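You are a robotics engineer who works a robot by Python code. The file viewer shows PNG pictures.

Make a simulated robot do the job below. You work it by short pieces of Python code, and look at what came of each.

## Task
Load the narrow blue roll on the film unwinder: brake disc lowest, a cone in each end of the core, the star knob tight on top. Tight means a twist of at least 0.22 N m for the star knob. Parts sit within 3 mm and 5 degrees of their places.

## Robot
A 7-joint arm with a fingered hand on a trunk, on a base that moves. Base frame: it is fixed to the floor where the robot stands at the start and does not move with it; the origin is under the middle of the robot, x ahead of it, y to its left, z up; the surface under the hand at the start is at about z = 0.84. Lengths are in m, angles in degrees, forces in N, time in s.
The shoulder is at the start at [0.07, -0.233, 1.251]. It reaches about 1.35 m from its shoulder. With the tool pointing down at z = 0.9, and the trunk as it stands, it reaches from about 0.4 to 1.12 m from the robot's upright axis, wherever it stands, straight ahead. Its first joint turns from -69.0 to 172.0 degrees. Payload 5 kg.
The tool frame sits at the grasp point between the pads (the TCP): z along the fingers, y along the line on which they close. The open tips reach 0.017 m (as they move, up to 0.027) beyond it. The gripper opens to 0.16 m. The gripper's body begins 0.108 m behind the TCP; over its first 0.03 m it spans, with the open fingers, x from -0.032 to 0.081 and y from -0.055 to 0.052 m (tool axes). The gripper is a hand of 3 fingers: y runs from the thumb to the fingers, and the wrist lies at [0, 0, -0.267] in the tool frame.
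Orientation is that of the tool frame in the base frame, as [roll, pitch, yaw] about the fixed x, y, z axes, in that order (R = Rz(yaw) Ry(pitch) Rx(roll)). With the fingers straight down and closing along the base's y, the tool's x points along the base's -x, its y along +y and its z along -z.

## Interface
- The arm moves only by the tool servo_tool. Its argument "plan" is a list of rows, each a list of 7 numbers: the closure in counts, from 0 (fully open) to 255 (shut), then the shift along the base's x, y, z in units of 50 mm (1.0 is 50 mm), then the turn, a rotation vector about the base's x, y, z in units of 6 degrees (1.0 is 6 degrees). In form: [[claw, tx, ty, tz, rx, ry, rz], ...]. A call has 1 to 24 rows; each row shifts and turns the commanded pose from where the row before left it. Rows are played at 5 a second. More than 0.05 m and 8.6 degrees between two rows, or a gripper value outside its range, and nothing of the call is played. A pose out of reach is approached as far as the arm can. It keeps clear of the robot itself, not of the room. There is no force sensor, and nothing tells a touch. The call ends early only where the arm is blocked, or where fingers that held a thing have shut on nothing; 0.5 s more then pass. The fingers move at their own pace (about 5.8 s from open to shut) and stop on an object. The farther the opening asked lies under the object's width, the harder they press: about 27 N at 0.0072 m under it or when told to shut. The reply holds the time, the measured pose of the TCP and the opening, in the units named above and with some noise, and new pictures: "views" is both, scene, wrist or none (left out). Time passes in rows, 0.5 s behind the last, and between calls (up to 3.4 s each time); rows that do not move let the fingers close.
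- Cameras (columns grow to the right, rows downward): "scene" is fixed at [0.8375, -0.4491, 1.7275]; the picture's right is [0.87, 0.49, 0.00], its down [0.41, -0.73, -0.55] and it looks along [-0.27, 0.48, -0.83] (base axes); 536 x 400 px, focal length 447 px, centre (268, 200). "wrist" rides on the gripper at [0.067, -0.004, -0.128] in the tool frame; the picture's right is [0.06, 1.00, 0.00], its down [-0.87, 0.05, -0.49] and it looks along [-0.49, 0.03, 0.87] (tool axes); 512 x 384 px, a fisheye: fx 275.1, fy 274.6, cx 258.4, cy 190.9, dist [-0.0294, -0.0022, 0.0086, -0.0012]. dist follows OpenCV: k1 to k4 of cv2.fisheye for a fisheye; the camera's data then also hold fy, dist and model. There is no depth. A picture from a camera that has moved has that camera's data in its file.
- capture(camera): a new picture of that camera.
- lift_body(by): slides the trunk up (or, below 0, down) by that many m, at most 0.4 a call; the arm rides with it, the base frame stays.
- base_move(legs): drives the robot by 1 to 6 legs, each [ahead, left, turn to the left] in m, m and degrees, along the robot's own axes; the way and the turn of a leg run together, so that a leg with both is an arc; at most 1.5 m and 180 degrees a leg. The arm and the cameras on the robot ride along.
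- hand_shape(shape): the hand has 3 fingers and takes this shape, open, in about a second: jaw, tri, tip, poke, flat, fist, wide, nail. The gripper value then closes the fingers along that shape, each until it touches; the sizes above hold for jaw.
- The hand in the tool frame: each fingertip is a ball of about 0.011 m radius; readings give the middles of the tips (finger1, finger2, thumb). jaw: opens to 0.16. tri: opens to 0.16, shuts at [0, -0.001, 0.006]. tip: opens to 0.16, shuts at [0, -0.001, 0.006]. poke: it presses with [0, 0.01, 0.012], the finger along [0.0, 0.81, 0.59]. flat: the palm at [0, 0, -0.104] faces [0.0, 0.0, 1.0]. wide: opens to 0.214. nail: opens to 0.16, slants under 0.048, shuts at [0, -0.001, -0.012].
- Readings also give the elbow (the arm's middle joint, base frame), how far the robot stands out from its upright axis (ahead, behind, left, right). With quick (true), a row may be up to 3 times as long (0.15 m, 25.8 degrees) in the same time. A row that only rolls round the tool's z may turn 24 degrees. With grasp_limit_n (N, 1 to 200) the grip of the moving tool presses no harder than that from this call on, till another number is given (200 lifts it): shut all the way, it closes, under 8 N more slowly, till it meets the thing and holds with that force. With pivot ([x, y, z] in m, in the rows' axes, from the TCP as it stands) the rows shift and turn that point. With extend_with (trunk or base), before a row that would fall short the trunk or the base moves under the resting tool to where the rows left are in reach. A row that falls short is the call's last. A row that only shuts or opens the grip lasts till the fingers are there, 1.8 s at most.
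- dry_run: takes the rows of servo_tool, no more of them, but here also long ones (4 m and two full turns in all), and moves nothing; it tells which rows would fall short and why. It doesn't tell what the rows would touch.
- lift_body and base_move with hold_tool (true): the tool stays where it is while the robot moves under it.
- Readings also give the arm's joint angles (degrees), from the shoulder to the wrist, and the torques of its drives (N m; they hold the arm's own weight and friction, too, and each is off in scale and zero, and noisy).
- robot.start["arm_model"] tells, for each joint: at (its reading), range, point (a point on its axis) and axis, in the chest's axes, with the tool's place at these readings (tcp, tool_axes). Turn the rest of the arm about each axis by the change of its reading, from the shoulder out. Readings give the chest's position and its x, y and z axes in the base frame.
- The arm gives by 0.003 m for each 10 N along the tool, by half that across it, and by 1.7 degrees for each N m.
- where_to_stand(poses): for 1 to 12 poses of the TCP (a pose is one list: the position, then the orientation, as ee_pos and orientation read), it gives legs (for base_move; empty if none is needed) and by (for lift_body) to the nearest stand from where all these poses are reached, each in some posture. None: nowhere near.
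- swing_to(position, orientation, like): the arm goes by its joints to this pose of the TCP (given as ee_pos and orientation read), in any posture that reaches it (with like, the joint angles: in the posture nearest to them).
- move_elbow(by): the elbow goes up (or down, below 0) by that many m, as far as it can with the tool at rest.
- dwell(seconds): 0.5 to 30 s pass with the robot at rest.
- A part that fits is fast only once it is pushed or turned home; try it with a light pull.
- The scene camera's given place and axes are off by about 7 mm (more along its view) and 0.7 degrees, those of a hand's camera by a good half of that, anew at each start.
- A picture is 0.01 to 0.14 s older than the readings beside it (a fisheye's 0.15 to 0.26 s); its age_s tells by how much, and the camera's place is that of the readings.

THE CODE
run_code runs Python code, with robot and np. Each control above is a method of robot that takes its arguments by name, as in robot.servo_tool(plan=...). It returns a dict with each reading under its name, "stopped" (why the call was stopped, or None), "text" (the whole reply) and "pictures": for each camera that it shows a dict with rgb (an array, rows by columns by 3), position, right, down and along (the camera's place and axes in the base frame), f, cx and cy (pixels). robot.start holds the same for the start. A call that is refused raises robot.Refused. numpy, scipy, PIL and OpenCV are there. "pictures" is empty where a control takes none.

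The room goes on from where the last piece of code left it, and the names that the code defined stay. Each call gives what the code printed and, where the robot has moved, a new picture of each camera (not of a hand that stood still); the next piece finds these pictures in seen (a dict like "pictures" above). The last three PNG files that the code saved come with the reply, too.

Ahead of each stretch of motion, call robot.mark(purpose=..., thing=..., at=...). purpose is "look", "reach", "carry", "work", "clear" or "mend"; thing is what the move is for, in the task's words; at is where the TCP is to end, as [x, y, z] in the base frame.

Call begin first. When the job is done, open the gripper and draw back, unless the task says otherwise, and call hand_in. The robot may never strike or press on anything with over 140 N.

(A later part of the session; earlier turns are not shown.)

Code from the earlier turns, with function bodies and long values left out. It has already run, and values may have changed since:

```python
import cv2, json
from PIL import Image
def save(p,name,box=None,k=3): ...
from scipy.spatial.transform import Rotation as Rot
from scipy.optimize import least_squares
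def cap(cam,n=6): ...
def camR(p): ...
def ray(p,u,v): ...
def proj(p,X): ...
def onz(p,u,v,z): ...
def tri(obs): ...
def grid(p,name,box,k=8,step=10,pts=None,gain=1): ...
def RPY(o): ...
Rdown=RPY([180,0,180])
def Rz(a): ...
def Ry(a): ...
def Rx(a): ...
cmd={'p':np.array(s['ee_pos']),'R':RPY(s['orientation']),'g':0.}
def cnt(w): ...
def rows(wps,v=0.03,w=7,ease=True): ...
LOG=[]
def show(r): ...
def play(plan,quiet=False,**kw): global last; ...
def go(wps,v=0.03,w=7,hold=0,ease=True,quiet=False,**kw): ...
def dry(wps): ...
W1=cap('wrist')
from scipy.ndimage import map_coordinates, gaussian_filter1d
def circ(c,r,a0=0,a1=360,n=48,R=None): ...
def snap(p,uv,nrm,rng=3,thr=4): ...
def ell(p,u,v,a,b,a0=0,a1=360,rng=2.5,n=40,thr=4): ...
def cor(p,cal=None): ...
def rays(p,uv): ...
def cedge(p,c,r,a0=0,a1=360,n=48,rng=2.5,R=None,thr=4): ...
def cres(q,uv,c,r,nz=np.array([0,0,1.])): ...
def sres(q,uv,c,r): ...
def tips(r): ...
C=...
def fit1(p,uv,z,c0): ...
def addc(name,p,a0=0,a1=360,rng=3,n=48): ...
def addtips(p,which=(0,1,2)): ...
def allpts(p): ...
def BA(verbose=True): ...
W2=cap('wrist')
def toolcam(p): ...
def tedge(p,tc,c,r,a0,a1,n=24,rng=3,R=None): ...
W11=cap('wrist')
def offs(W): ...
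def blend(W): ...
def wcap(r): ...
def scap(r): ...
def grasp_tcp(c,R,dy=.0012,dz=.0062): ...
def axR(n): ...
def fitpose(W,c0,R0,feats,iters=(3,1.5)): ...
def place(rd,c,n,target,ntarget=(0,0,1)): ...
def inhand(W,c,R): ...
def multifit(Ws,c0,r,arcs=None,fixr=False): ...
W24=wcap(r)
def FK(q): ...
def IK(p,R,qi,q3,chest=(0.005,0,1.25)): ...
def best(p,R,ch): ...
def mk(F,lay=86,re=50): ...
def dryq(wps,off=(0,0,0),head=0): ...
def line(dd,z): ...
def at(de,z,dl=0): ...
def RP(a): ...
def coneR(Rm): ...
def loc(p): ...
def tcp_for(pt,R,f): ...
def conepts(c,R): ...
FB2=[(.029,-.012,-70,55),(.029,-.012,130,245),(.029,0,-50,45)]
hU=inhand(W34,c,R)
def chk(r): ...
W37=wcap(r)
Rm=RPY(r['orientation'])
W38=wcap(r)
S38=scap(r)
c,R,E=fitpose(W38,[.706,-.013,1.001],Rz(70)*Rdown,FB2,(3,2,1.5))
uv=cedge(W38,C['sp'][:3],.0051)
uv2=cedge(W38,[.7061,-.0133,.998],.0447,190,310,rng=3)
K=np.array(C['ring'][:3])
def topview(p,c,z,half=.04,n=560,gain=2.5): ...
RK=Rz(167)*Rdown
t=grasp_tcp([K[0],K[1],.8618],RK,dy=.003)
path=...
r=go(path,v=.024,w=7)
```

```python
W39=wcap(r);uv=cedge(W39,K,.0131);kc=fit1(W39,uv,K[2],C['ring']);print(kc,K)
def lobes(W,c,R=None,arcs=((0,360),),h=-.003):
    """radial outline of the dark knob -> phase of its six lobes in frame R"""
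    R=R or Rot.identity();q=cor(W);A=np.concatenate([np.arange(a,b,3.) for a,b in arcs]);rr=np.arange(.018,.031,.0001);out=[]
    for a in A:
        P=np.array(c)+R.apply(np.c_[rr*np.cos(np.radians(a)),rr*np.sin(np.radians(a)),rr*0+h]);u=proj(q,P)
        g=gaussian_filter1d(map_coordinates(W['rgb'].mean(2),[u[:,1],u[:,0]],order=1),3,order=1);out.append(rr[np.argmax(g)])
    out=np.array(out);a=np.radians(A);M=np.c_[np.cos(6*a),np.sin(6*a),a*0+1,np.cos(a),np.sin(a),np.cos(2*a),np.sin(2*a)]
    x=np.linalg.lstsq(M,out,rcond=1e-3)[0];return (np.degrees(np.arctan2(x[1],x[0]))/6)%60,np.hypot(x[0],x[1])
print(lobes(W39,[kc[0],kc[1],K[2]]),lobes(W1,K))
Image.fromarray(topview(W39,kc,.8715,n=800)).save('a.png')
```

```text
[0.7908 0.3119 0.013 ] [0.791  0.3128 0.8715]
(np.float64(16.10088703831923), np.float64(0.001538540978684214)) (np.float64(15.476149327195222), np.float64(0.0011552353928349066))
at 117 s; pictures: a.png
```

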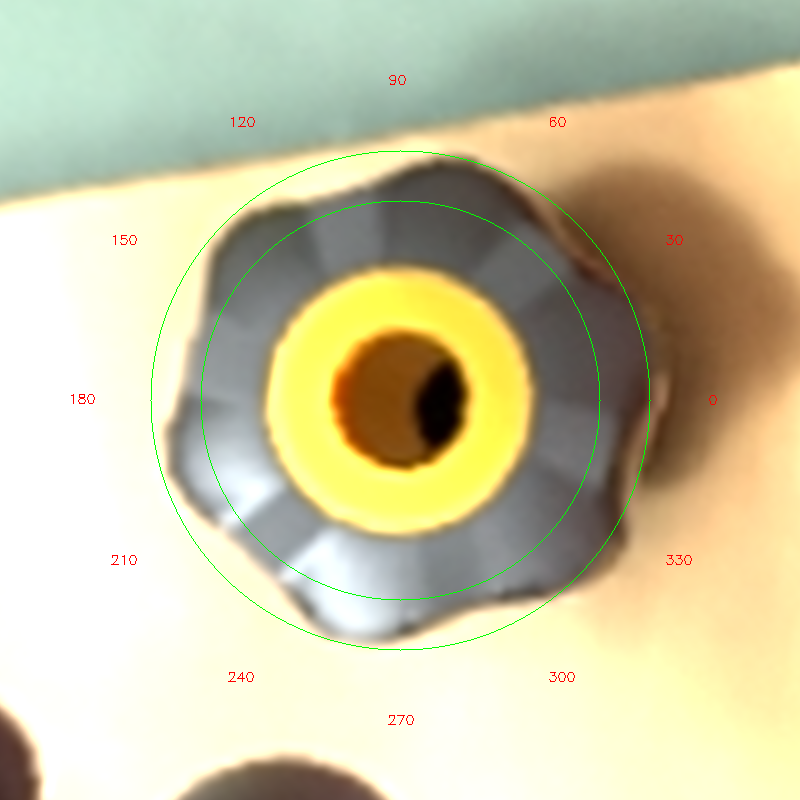

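```python
RK=Rz(165.7)*Rdown;t=grasp_tcp([.7908,.3121,.8625],RK,dy=.003)+[.002,.0016,-.0005]
r=go([(t+[0,0,.02],RK,cnt(.054)),(t,RK,cnt(.052))],v=.011,hold=1,grasp_limit_n=14)
W40=wcap(r)
r=play([[cnt(.02),0,0,0,0,0,0]])
W41=wcap(r)
robot.mark(purpose='carry',thing='star knob',at=[0.706,-0.013,1.047])
r=go([(cmd['p']+[0,0,.04],None,None)],v=.011,hold=1)
W42=wcap(r)
Image.fromarray(np.hstack([cv2.resize(np.clip(W['rgb'][115:240,180:335]*1.8,0,255).astype(np.uint8),None,fx=4,fy=4,interpolation=cv2.INTER_CUBIC) for W in(W40,W41,W42)])).save('a.png')
```

```text
t 118.4 pos [0.7927, 0.315, 0.8696] ori [180.0, -0.1, -14.0] w 0.0516 stop None
  err mm [-0.841 -1.607  1.4  ] deg [-0.02 -0.1   0.3 ]
  q [89.1, -17.8, -120.9, 55.8, -63.4, 15.5, -88.2] tau [53.95, -3.49, 10.07, -8.36, -0.14, -0.21, -0.06]
  tips [[0.0154, 0.0362, 0.0062], [-0.0148, 0.0365, 0.006], [-0.001, -0.0376, 0.0042]] elbow [0.5972, -0.0288, 1.4032] chest [0.0073, -0.0001, 1.43]
t 119.5 pos [0.7926, 0.3152, 0.8693] ori [180.0, -0.1, -14.0] w 0.0387 stop None
  err mm [-0.941 -1.407  1.1  ] deg [-0.02 -0.1   0.3 ]
  q [89.1, -17.8, -120.9, 55.9, -63.4, 15.5, -88.2] tau [55.43, -1.41, 11.31, -5.94, 0.01, -0.21, 0.02]
  tips [[0.0153, 0.0289, 0.0056], [-0.0151, 0.0296, 0.0058], [-0.0002, -0.0298, 0.0048]] elbow [0.5972, -0.0288, 1.4032] chest [0.0074, 0.0001, 1.43]
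t 121.1 pos [0.7927, 0.3158, 0.9079] ori [180.0, -0.1, -14.0] w 0.0387 stop None
  err mm [-0.841 -0.807 -0.3  ] deg [-0.02 -0.1   0.3 ]
  q [92.0, -16.9, -119.0, 58.5, -65.1, 16.3, -87.3] tau [54.33, -1.17, 12.46, -9.6, -0.1, -0.2, -0.01]
  tips [[0.0153, 0.0289, 0.0056], [-0.0151, 0.0296, 0.0058], [-0.0002, -0.0298, 0.0048]] elbow [0.5982, -0.0411, 1.4329] chest [0.0073, 0.0, 1.43]
at 121 s; pictures: scene, wrist, a.png
```

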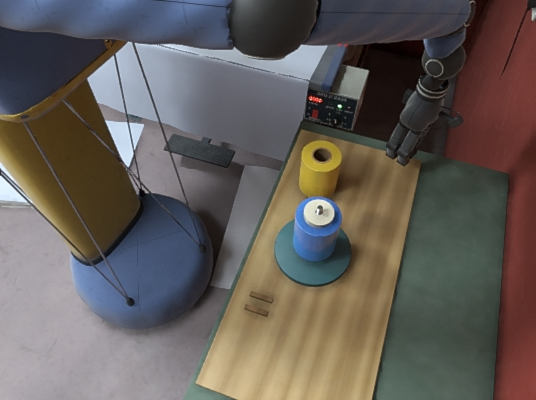

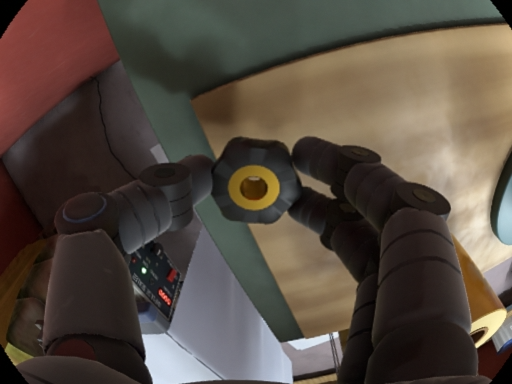

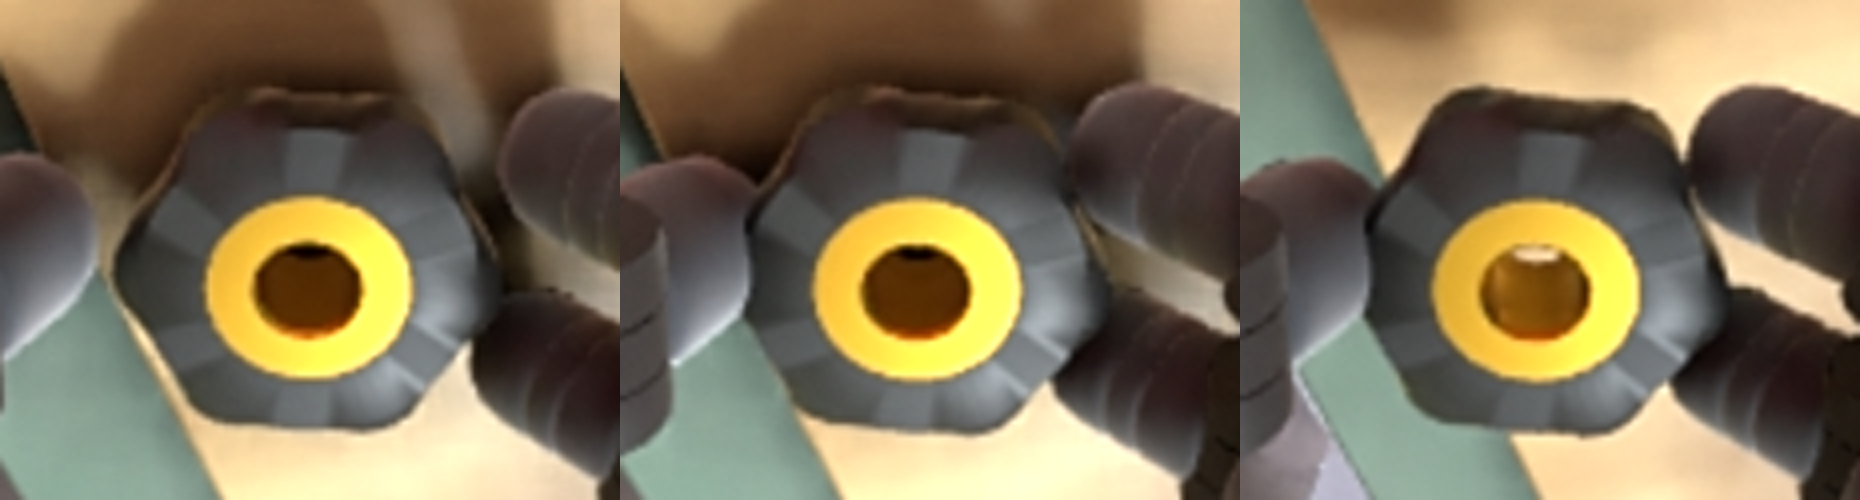

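```python
def ringpos(W,c0,r0=.0131):
    c=np.array(c0,float);q=cor(W)
    for rng in(4,1.5):
        uv=cedge(W,c,r0,rng=rng,n=60);o=least_squares(lambda x:cres(q,uv,x,r0),c,x_scale=.001,loss='cauchy',f_scale=.3);c=o.x
    return c
for W in(W39,W40,W41): print(ringpos(W,K))
W42=wcap(r);Rm=RPY(r['orientation']);c=ringpos(W42,np.array(r['ee_pos'])+Rm.apply([0,.002,-.002]));hK=Rm.inv().apply(c-r['ee_pos']);print(hK)
RT=Rz(245)*Rdown;SPc=np.array([.7058,-.0132,0])
t=SPc-RT.apply(hK)+[0,0,1.0308+.0222+.006]+np.array([.002,0,-.0008])
r=go([([.785,.28,.99],Rz(182)*Rdown,None),([.75,.15,1.06],Rz(212)*Rdown,None),([.715,.02,1.07],Rz(240)*Rdown,None),(t,RT,None)],v=.022,w=6,hold=1)
```

```text
[0.7905 0.3119 0.8706]
[0.7905 0.3133 0.8718]
[0.7906 0.315  0.8719]
[-0.0022  0.001  -0.0028]
t 126.7 pos [0.708, -0.0117, 1.0546] ori [-179.7, -0.1, 65.0] w 0.0386 stop None
  err mm [ 0.1922 -0.9482 -0.761 ] deg [0.22 0.23 0.  ]
  q [116.1, 14.9, -128.1, 108.4, -53.4, 14.8, -155.3] tau [49.68, 1.09, 13.35, -7.52, -0.06, -0.2, -0.31]
  tips [[0.0153, 0.0289, 0.0056], [-0.0151, 0.0296, 0.0058], [-0.0002, -0.0298, 0.0048]] elbow [0.5738, -0.3492, 1.6523] chest [0.0074, -0.0028, 1.4307]
at 127 s; pictures: scene, wrist
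```

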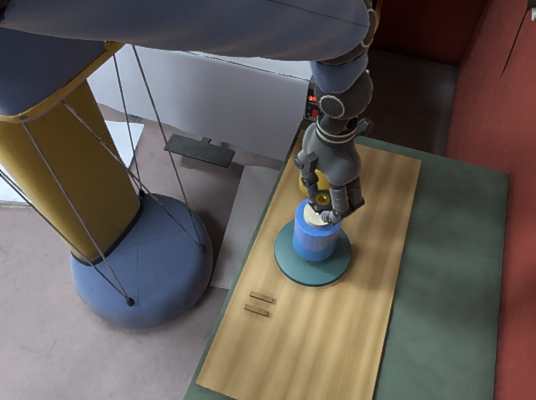

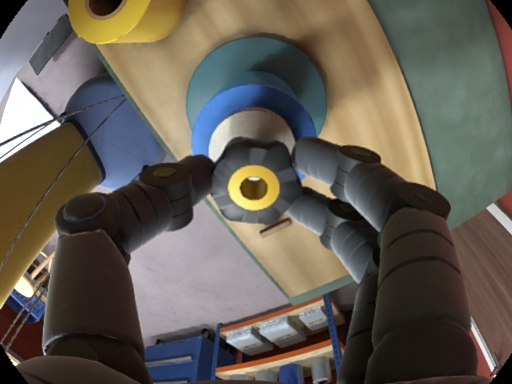

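```python
def chkK(r,arc=50,pic=None):
    W=wcap(r);Rm=RPY(r['orientation']);c=ringpos(W,np.array(r['ee_pos'])+Rm.apply(hK));x=Rm.apply([1,0,0]);a=np.degrees(np.arctan2(x[1],x[0]));q=cor(W);out=[];E=[]
    for z,rr,ar in((1.0135,.029,arc),(.998,.045,70)):
        uv=cedge(W,[SPc[0],SPc[1],z],rr,a-ar,a+ar,rng=3);o=least_squares(lambda x:cres(q,uv,[x[0],x[1],z],rr),SPc[:2],x_scale=.001,loss='cauchy',f_scale=.3);out.append(o.x);E.append(uv)
    print('ring',c,'in hand',Rm.inv().apply(c-r['ee_pos']),'cone',out[0],'roll',out[1])
    if pic: grid(W,pic,(165,60,345,240),6,10,np.vstack(E),gain=1.3)
    return W,c,out
W43,c,o=chkK(r,70,'a.png');print(r['text'])
```

```text
ring [ 0.7077 -0.0138  1.0578] in hand [-0.002   0.0006 -0.0032] cone [ 0.7065 -0.0119] roll [ 0.7061 -0.0133]
clock: 126.7
ee_pos: [0.708, -0.0117, 1.0546]
orientation: [-179.7, -0.1, 65.0]
grip_width: 0.0386
shape: jaw
fingertips: [[0.0153, 0.0289, 0.0056], [-0.0151, 0.0296, 0.0058], [-0.0002, -0.0298, 0.0048]]
joint angles: [116.1, 14.9, -128.1, 108.4, -53.4, 14.8, -155.3]
joint torques: [49.68, 1.09, 13.35, -7.52, -0.06, -0.2, -0.31]
elbow: [0.5738, -0.3492, 1.6523]
joints allow a turn about the tool's z of: [330.0, -20.0]
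trunk travel left (down, up): [-0.821, 0.119]
robot x, y, heading: [-0.001, 0.0007, -0.2]
stands out: [0.789, 0.28, 0.28, 0.441]
chest position: [0.0074, -0.0028, 1.4307]
chest axes: [[1.0, 0.0, -0.005], [0.0, 1.0, 0.0023], [0.005, -0.0023, 1.0]]
at 127 s; pictures: a.png
```

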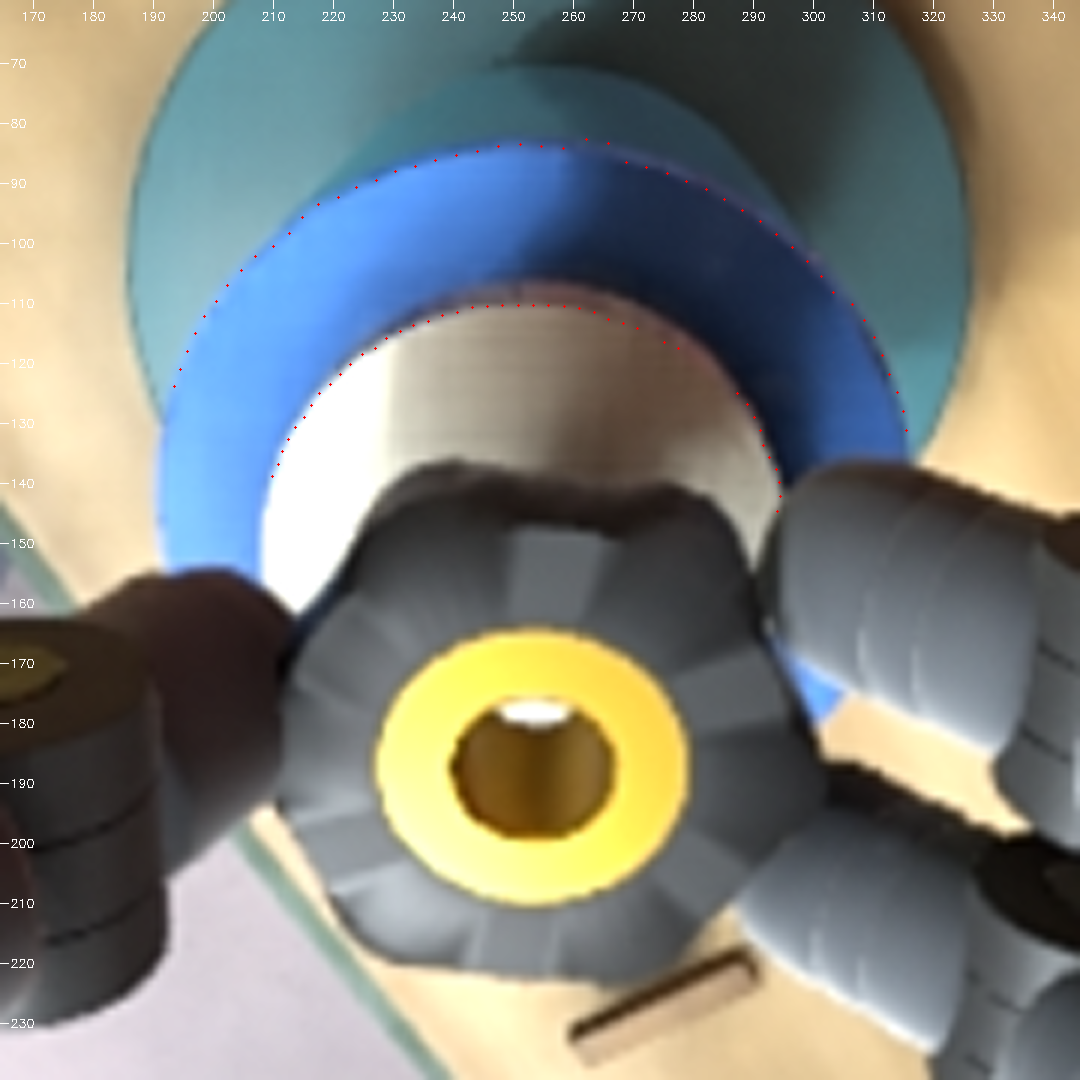

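```python
p0=cmd['p']+[-.0013,.0009,0]
r=go([(p0+[0,0,-.003],None,None),(p0+[0,0,-.0115],None,None)],v=.0025,hold=1)
W44,c,o=chkK(r,60,'a.png')
```

```text
t 128.5 pos [0.7058, -0.0109, 1.0451] ori [-179.8, -0.1, 65.0] w 0.0386 stop None
  err mm [-0.7078 -1.0482  1.239 ] deg [0.18 0.14 0.  ]
  q [115.3, 14.7, -128.4, 108.3, -53.1, 13.9, -155.2] tau [52.36, -0.32, 13.67, -6.86, 0.54, -0.02, -0.19]
  tips [[0.0153, 0.0289, 0.0056], [-0.0151, 0.0296, 0.0058], [-0.0002, -0.0298, 0.0048]] elbow [0.5764, -0.3504, 1.6447] chest [0.0074, -0.0031, 1.4307]
ring [ 0.7059 -0.0129  1.0484] in hand [-0.0018  0.0009 -0.0033] cone [ 0.7068 -0.0126] roll [ 0.7054 -0.0141]
at 129 s; pictures: scene, wrist, a.png
```

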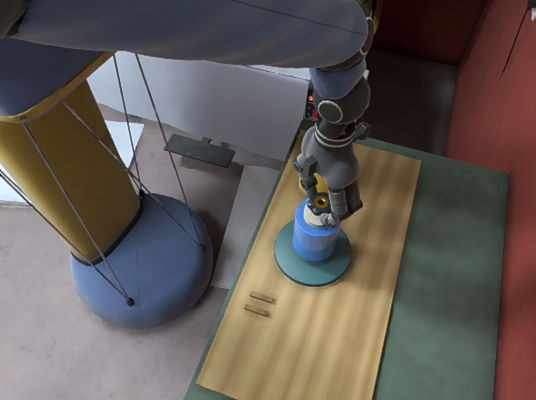

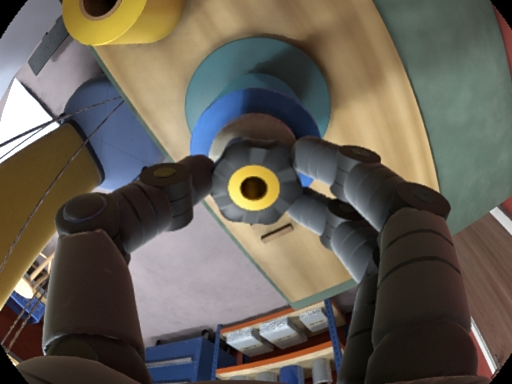

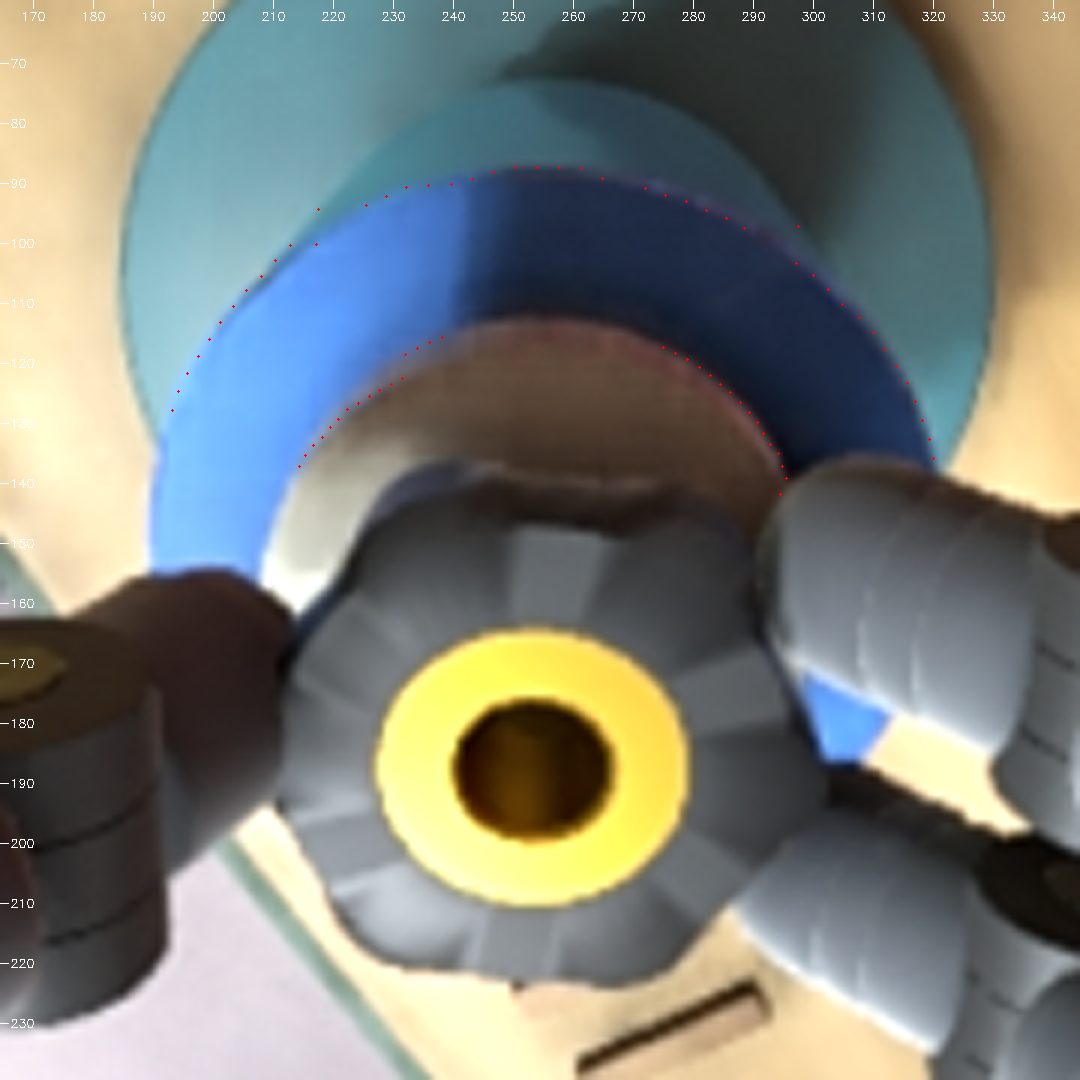

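```python
for i in range(4):
    r=go([(cmd['p']+[0,0,-.0025],None,None)],v=.0013,ease=False,hold=1)
    if r['stopped'] or r['ee_pos'][2]-cmd['p'][2]>.0026: break
W45,c,o=chkK(r,60,'a.png')
```

```text
t 129.3 pos [0.7062, -0.011, 1.0422] ori [-179.7, -0.1, 65.0] w 0.0386 stop None
  err mm [-0.3078 -1.1482  0.839 ] deg [0.22 0.23 0.  ]
  q [115.1, 14.7, -128.4, 108.3, -53.1, 13.8, -155.2] tau [51.58, -1.42, 11.91, -8.16, 0.15, -0.05, 0.03]
  tips [[0.0153, 0.0289, 0.0056], [-0.0151, 0.0296, 0.0058], [-0.0002, -0.0298, 0.0048]] elbow [0.5798, -0.3492, 1.6457] chest [0.0074, -0.003, 1.4307]
t 130.0 pos [0.7058, -0.0105, 1.0397] ori [-179.7, -0.1, 65.0] w 0.0385 stop None
  err mm [-0.7078 -0.6482  0.839 ] deg [0.22 0.23 0.  ]
  q [114.9, 14.7, -128.5, 108.2, -53.0, 13.6, -155.3] tau [51.04, -0.73, 11.9, -5.98, 0.33, -0.01, -0.01]
  tips [[0.0153, 0.0289, 0.0056], [-0.0151, 0.0296, 0.0058], [-0.0002, -0.0298, 0.0048]] elbow [0.5794, -0.3485, 1.642] chest [0.0074, -0.0031, 1.4307]
t 130.9 pos [0.7051, -0.0098, 1.0383] ori [-179.8, 0.0, 65.1] w 0.039 stop None
  err mm [-1.4078  0.0518  1.939 ] deg [0.08 0.18 0.1 ]
  q [114.8, 14.6, -128.6, 108.1, -53.0, 13.5, -155.4] tau [49.67, -1.81, 12.1, -6.43, 0.93, -0.15, -0.18]
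  tips [[0.0153, 0.0289, 0.0056], [-0.0151, 0.0296, 0.0058], [-0.0002, -0.0298, 0.0048]] elbow [0.5814, -0.3472, 1.6406] chest [0.0072, -0.0035, 1.4296]
t 131.6 pos [0.705, -0.0097, 1.038] ori [-179.9, -0.1, 65.1] w 0.0391 stop None
  err mm [-1.5078  0.1518  4.139 ] deg [0.13 0.05 0.1 ]
  q [114.7, 14.6, -128.6, 108.1, -53.0, 13.4, -155.3] tau [48.54, -3.04, 10.98, -6.49, 0.75, -0.43, -0.21]
  tips [[0.0153, 0.0289, 0.0056], [-0.0151, 0.0296, 0.0058], [-0.0002, -0.0298, 0.0048]] elbow [0.5814, -0.3472, 1.6406] chest [0.0072, -0.0035, 1.4297]
ring [ 0.7051 -0.0129  1.0419] in hand [-0.0029  0.0014 -0.0039] cone [ 0.7044 -0.0128] roll [ 0.7048 -0.0131]
at 132 s; pictures: scene, wrist, a.png
```

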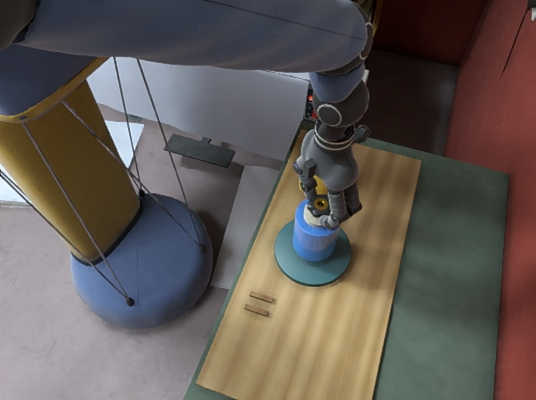

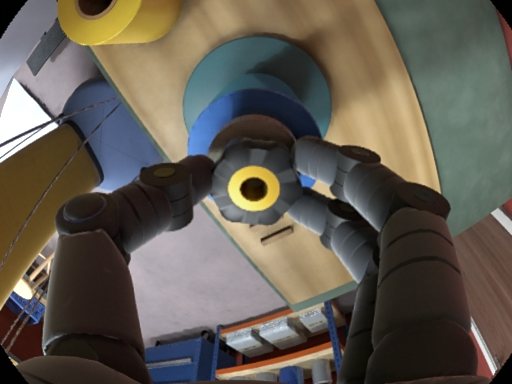

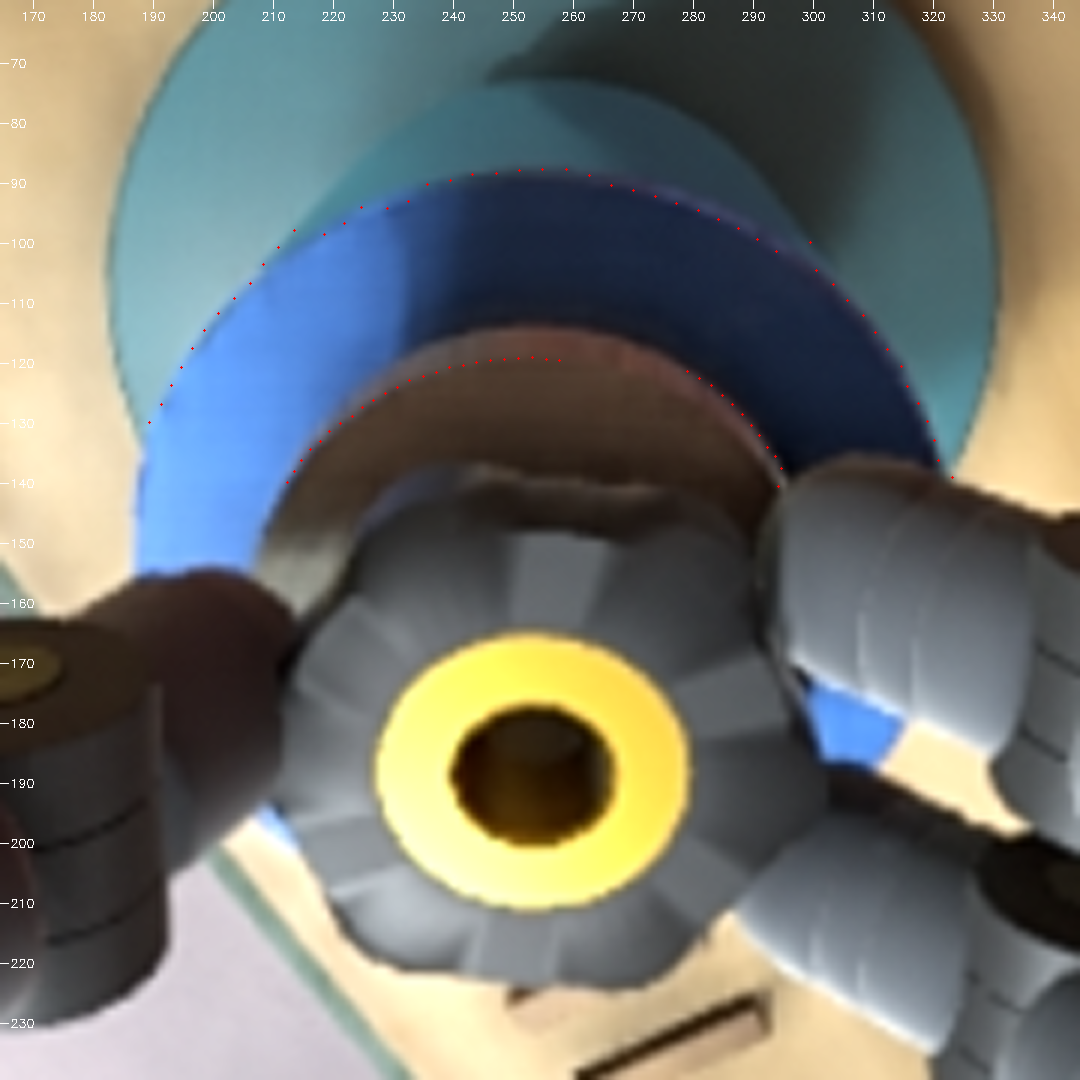

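```python
def twist(deg,step=15,piv=None,g=None,ease=True,quiet=False,hold=0,**kw):
    """deg>0: clockwise seen from above"""
    global last
    piv=hK if piv is None else piv;g=cmd['g'] if g is None else g
    n=int(np.ceil(abs(deg)/step));w=np.r_[.5,np.ones(n-1),.5] if ease and n>2 else np.ones(n);w=w/w.sum()*deg
    ax=cmd['R'].apply([0,0,1.]);plan=[[g,0,0,0,*map(float,ax*a/6)] for a in w]+[[g,0,0,0,0,0,0]]*hold
    pv=cmd['R'].apply([piv[0],piv[1],0]);r=robot.servo_tool(plan=plan,pivot=[float(x) for x in pv],**kw);last=r;LOG.append(r)
    dR=Rot.from_rotvec(ax*deg,degrees=True);cmd['p']=cmd['p']+pv-dR.apply(pv);cmd['R']=dR*cmd['R'];cmd['g']=g
    if r['stopped']: print(r['text'])
    if not quiet: show(r)
    return r
hK=np.array([-.0021,.0011,-.0035])
robot.mark(purpose='work',thing='star knob',at=[0.706,-0.013,1.032])
r=twist(300,15)
W46,c,o=chkK(r,60,'a.png');print(r['text'])
```

```text
t 136.3 pos [0.7035, -0.0125, 1.0361] ori [179.8, 0.1, 125.3] w 0.0388 stop None
  err mm [-1.0117 -1.3694  2.239 ] deg [ 0.03 -0.22  0.3 ]
  q [103.9, 20.5, -112.8, 107.1, -69.4, 6.8, 139.9] tau [48.41, -3.69, 15.14, -4.39, 1.2, -0.19, -0.12]
  tips [[0.0153, 0.0289, 0.0056], [-0.0151, 0.0296, 0.0058], [-0.0002, -0.0298, 0.0048]] elbow [0.5972, -0.3988, 1.544] chest [0.0075, -0.004, 1.4291]
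ring [ 0.706  -0.0139  1.0401] in hand [-0.0026  0.0013 -0.004 ] cone [ 0.7053 -0.0134] roll [ 0.7058 -0.0138]
clock: 136.3
ee_pos: [0.7035, -0.0125, 1.0361]
orientation: [179.8, 0.1, 125.3]
grip_width: 0.0388
shape: jaw
fingertips: [[0.0153, 0.0289, 0.0056], [-0.0151, 0.0296, 0.0058], [-0.0002, -0.0298, 0.0048]]
joint angles: [103.9, 20.5, -112.8, 107.1, -69.4, 6.8, 139.9]
joint torques: [48.41, -3.69, 15.14, -4.39, 1.2, -0.19, -0.12]
elbow: [0.5972, -0.3988, 1.544]
joints allow a turn about the tool's z of: [30.0, -320.0]
trunk travel left (down, up): [-0.821, 0.119]
robot x, y, heading: [-0.001, 0.0007, -0.2]
stands out: [0.783, 0.28, 0.28, 0.488]
chest position: [0.0075, -0.004, 1.4291]
chest axes: [[1.0, -0.0001, -0.0047], [0.0001, 1.0, 0.0029], [0.0047, -0.0029, 1.0]]
at 136 s; pictures: scene, wrist, a.png
```

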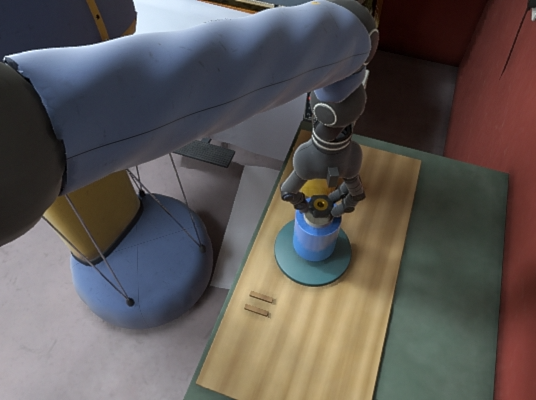

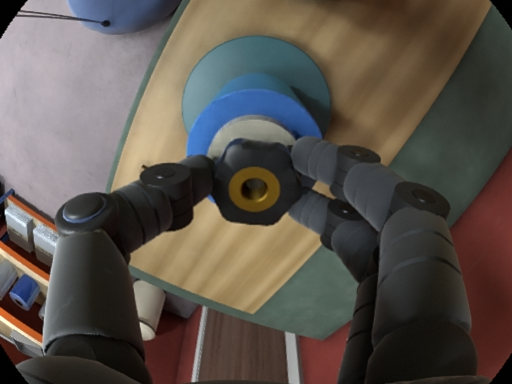

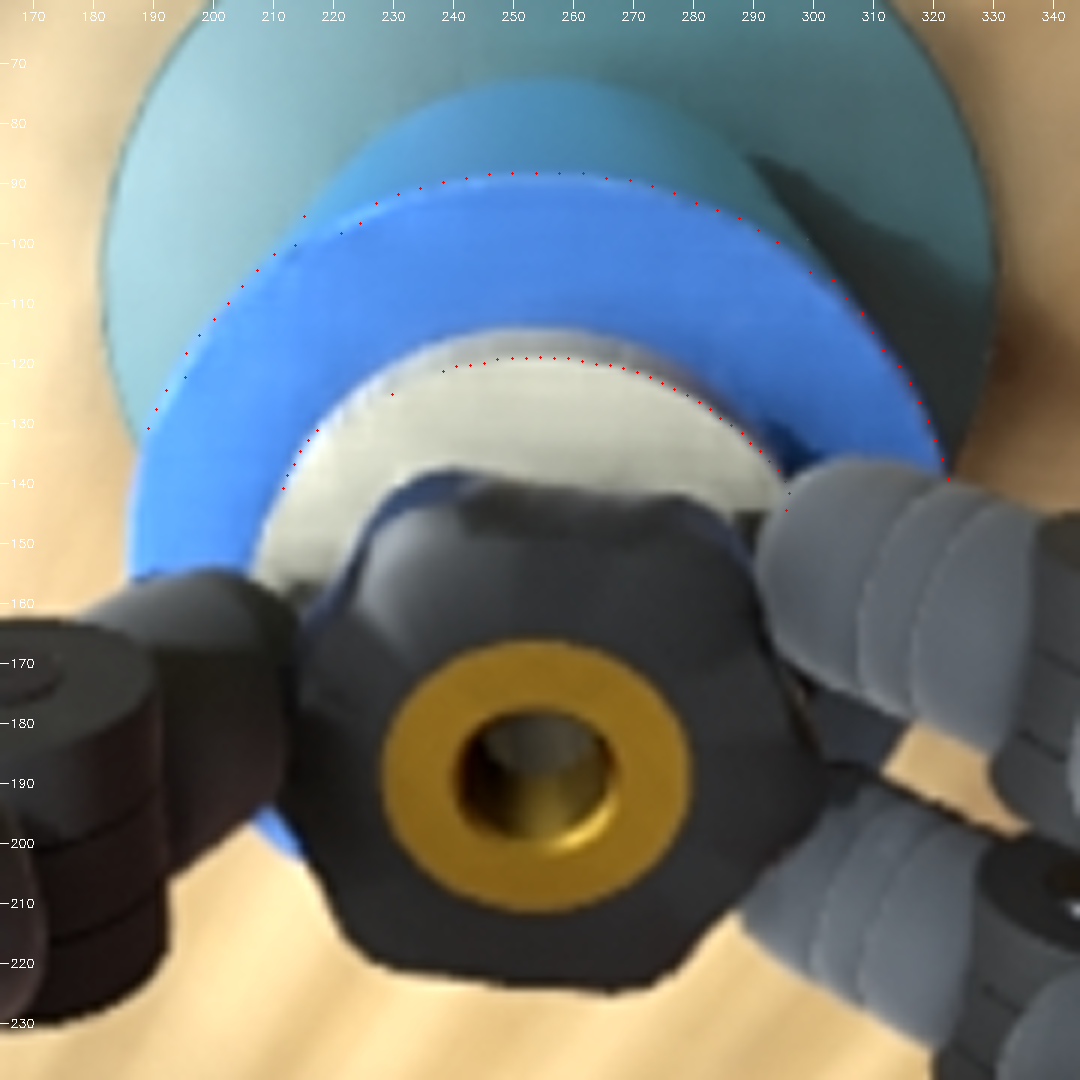

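```python
def playp(steps,piv,quiet=False,**kw):
    """steps: (grip, shift of pivot, degrees clockwise)"""
    global last
    ax=cmd['R'].apply([0,0,1.]);pv=cmd['R'].apply([piv[0],piv[1],0])
    plan=[[float(g),*map(float,np.array(d)/.05),*map(float,ax*a/6)] for g,d,a in steps]
    r=robot.servo_tool(plan=plan,pivot=[float(x) for x in pv],**kw);last=r;LOG.append(r)
    dR=Rot.from_rotvec(ax*sum(x[2] for x in steps),degrees=True);cmd['p']=cmd['p']+pv-dR.apply(pv)+np.sum([x[1] for x in steps],0);cmd['R']=dR*cmd['R'];cmd['g']=steps[-1][0]
    if r['stopped']: print(r['text'])
    if not quiet: show(r)
    return r
Z3=np.zeros(3);GO=cnt(.056);GC=cnt(.02);PV=np.array([0,.0012,0])
def windback(shift,deg=300): return playp([(GO,Z3,0),(GO,shift,-8)]+[(GO,Z3,-(deg-18)/13)]*13+[(GO,Z3,-10)],PV)
def stroke(deg,dz,step=15,close=True,**kw):
    n=int(np.ceil((deg-14)/step));return playp(([(GC,Z3,0)] if close else [])+[(GC,np.array([0,0,dz]),7)]+[(GC,Z3,(deg-14)/n)]*n+[(GC,np.array([0,0,dz]),7)],PV,**kw)
axc=cmd['p']+cmd['R'].apply([hK[0],hK[1],0]);print(axc)
r=windback(cmd['R'].apply([hK[0],hK[1],0]-PV)+[0,0,.002])
hK=np.array([0,.0012,-.0033])
W47,c,o=chkK(r,60,'a.png')
```

```text
[ 0.7066 -0.0122  1.0339]
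t 140.9 pos [0.7039, -0.0127, 1.037] ori [179.9, 0.0, 65.4] w 0.0565 stop None
  err mm [-1.6297 -0.9872  1.139 ] deg [-0.04 -0.09  0.4 ]
  q [123.7, 6.1, -143.1, 109.7, -35.2, 17.6, -149.2] tau [49.82, 1.05, 8.17, -8.54, -0.13, -0.15, -0.09]
  tips [[0.0143, 0.0383, 0.006], [-0.0149, 0.0385, 0.0054], [-0.0003, -0.0404, 0.004]] elbow [0.5513, -0.2742, 1.7162] chest [0.0068, -0.0026, 1.4291]
ring [ 0.7047 -0.0119  1.0415] in hand [ 0.001   0.0004 -0.0045] cone [ 0.7043 -0.012 ] roll [ 0.7037 -0.0127]
at 141 s; pictures: scene, wrist, a.png
```

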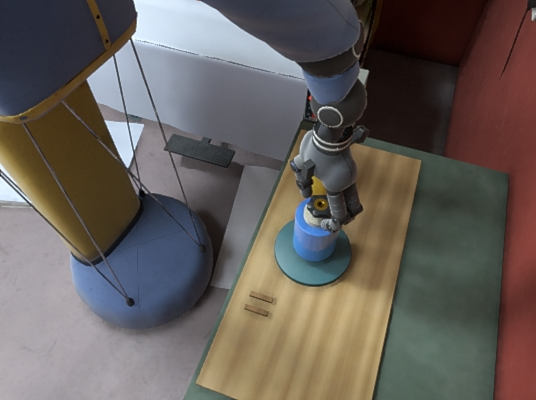

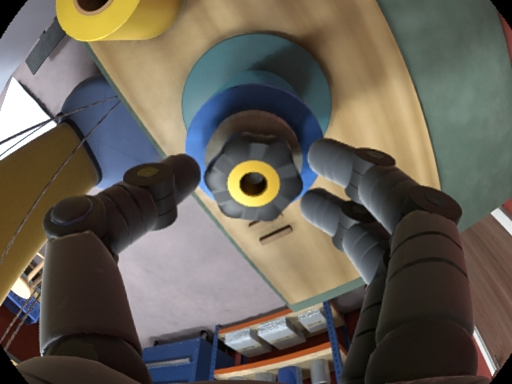

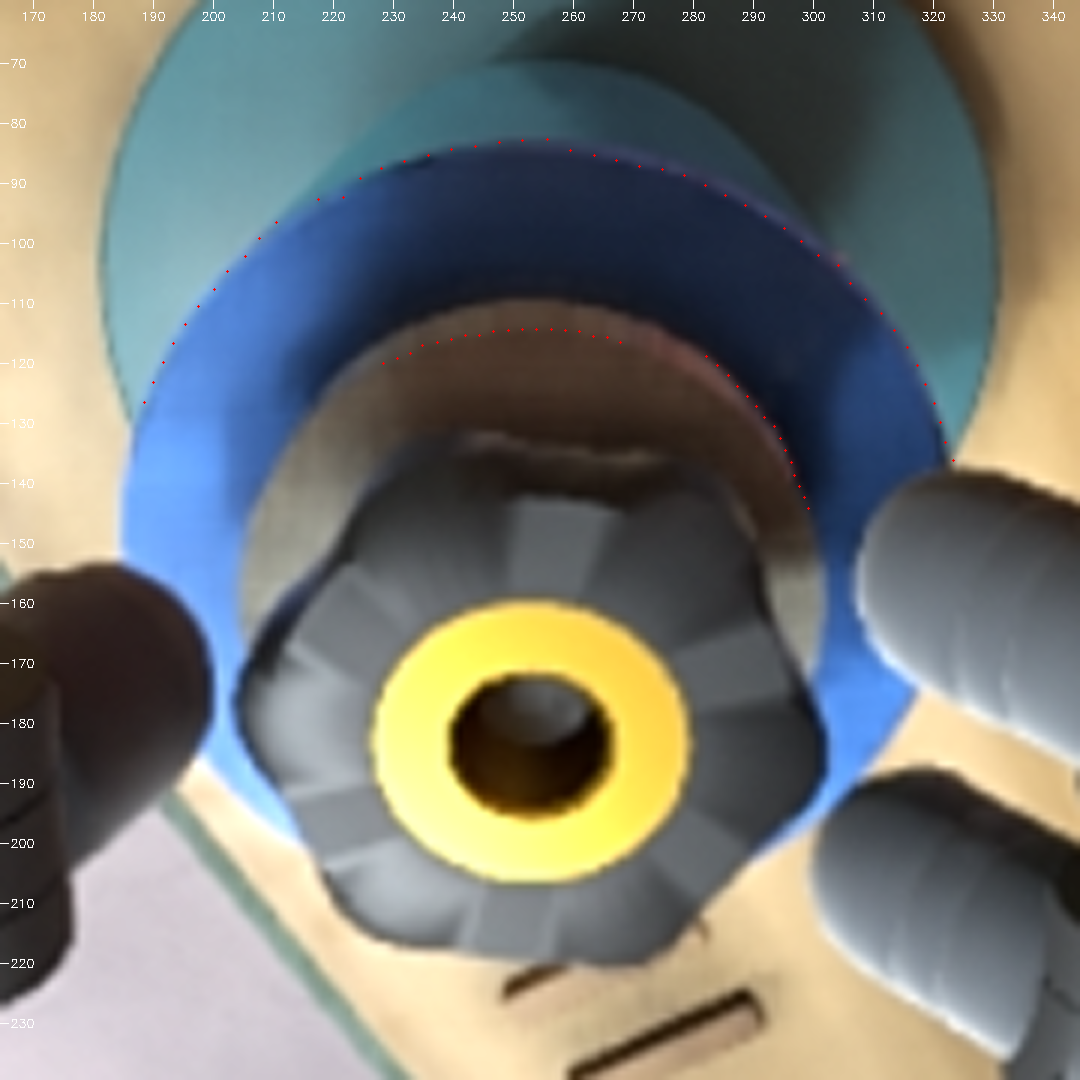

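```python
r=stroke(300,-.0009)
W48,c,o=chkK(r,60,'a.png')
```

```text
t 146.6 pos [0.7049, -0.0135, 1.0357] ori [179.9, 0.0, 125.1] w 0.0369 stop None
  err mm [-0.7343 -0.5918  1.639 ] deg [ 0.06 -0.08  0.1 ]
  q [103.6, 20.8, -112.6, 107.0, -69.6, 6.7, 139.8] tau [51.14, -1.01, 15.93, -2.39, 0.07, 0.67, 0.0]
  tips [[0.0146, 0.03, 0.0071], [-0.0148, 0.03, 0.006], [-0.0008, -0.0302, 0.0046]] elbow [0.5949, -0.3991, 1.5438] chest [0.0067, -0.0031, 1.4308]
ring [ 0.7062 -0.0131  1.0397] in hand [-0.0004  0.0013 -0.004 ] cone [ 0.7057 -0.0128] roll [ 0.7064 -0.0131]
at 147 s; pictures: scene, wrist, a.png
```

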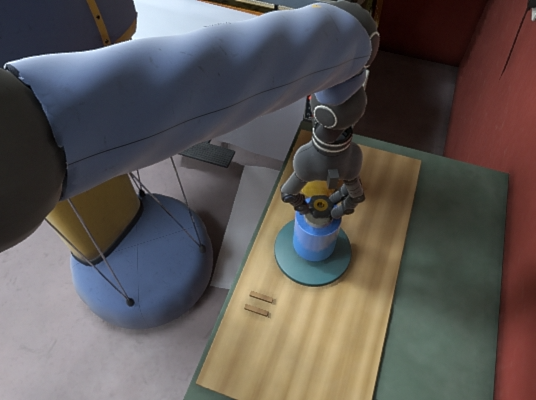

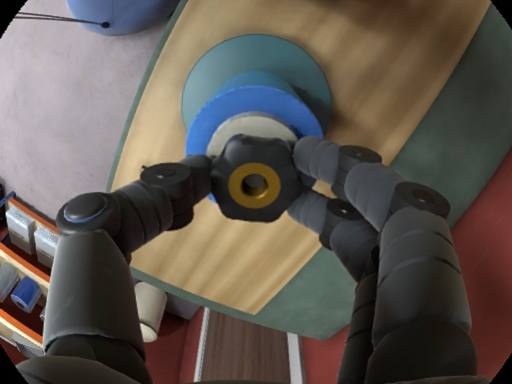

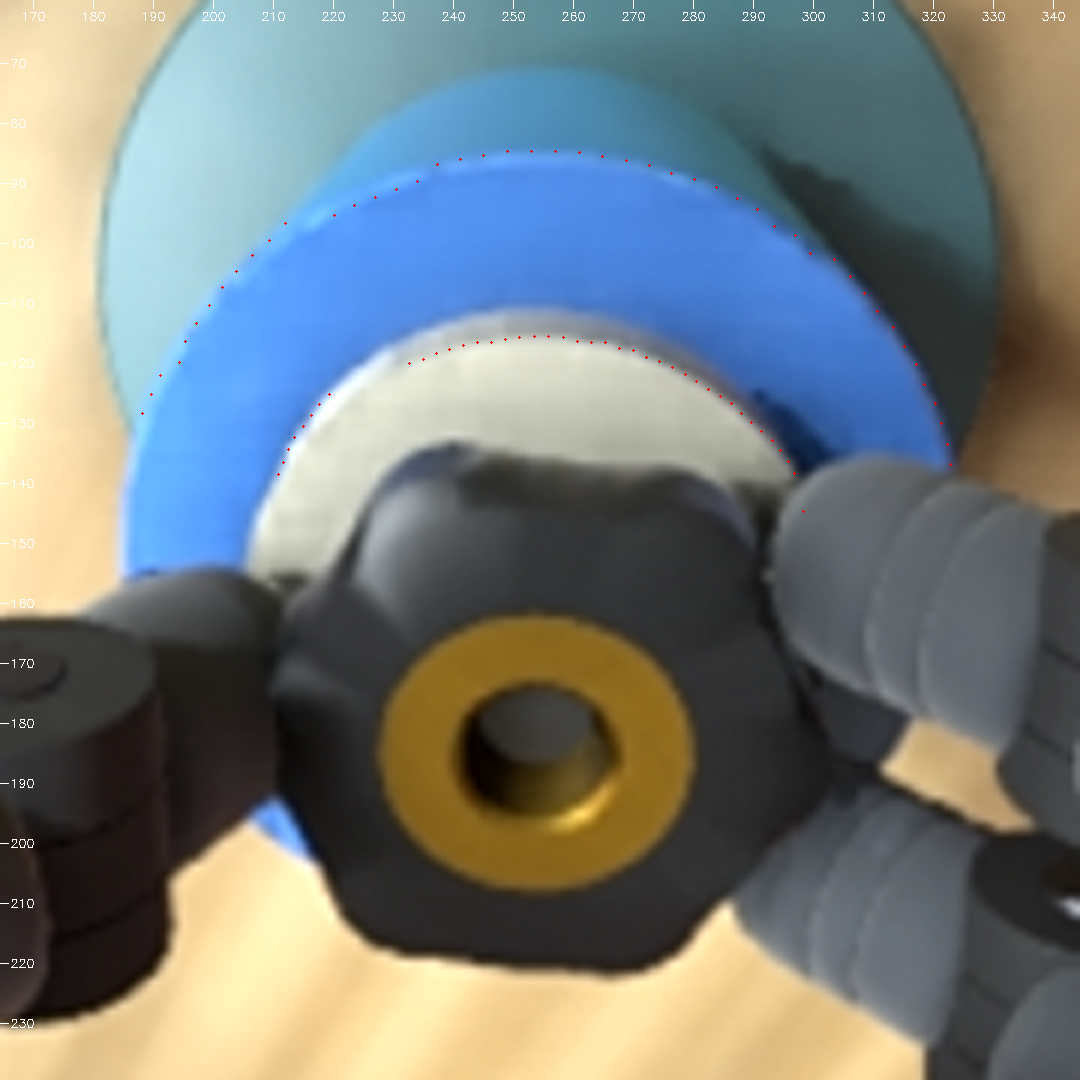

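```python
r=windback(np.array([0,0,.0005]))
W49,c,o=chkK(r,60,'a.png')
r=stroke(300,-.0008)
W50,c,o=chkK(r,60,'b.png')
```

```text
t 151.3 pos [0.7048, -0.0129, 1.0364] ori [-179.8, -0.1, 65.3] w 0.0563 stop None
  err mm [-0.7297 -1.1872  1.839 ] deg [0.17 0.14 0.3 ]
  q [123.2, 6.6, -142.6, 109.5, -35.8, 17.6, -149.6] tau [49.66, 1.48, 9.57, -8.59, 0.05, -0.11, -0.32]
  tips [[0.015, 0.0381, 0.0062], [-0.0151, 0.0384, 0.006], [-0.0003, -0.0399, 0.0052]] elbow [0.5513, -0.2761, 1.7131] chest [0.0073, -0.0029, 1.4298]
ring [ 0.7053 -0.0127  1.0412] in hand [ 0.0004  0.0004 -0.0048] cone [ 0.7054 -0.013 ] roll [ 0.7041 -0.0135]
t 156.9 pos [0.7053, -0.0142, 1.0345] ori [-179.8, -0.4, 124.9] w 0.0374 stop None
  err mm [-0.3343 -1.2918  1.539 ] deg [ 0.21  0.39 -0.1 ]
  q [103.1, 21.0, -112.0, 106.6, -70.0, 6.9, 139.5] tau [53.19, 0.11, 16.26, -5.54, 0.19, -1.14, -0.22]
  tips [[0.015, 0.0304, 0.0063], [-0.0139, 0.0306, 0.0055], [0.0002, -0.0302, 0.0049]] elbow [0.5947, -0.3973, 1.5357] chest [0.007, -0.0034, 1.4293]
ring [ 0.7067 -0.014   1.0383] in hand [-0.0007  0.0013 -0.0039] cone [ 0.7059 -0.0138] roll [ 0.7067 -0.0141]
at 157 s; pictures: scene, wrist, a.png, b.png
```

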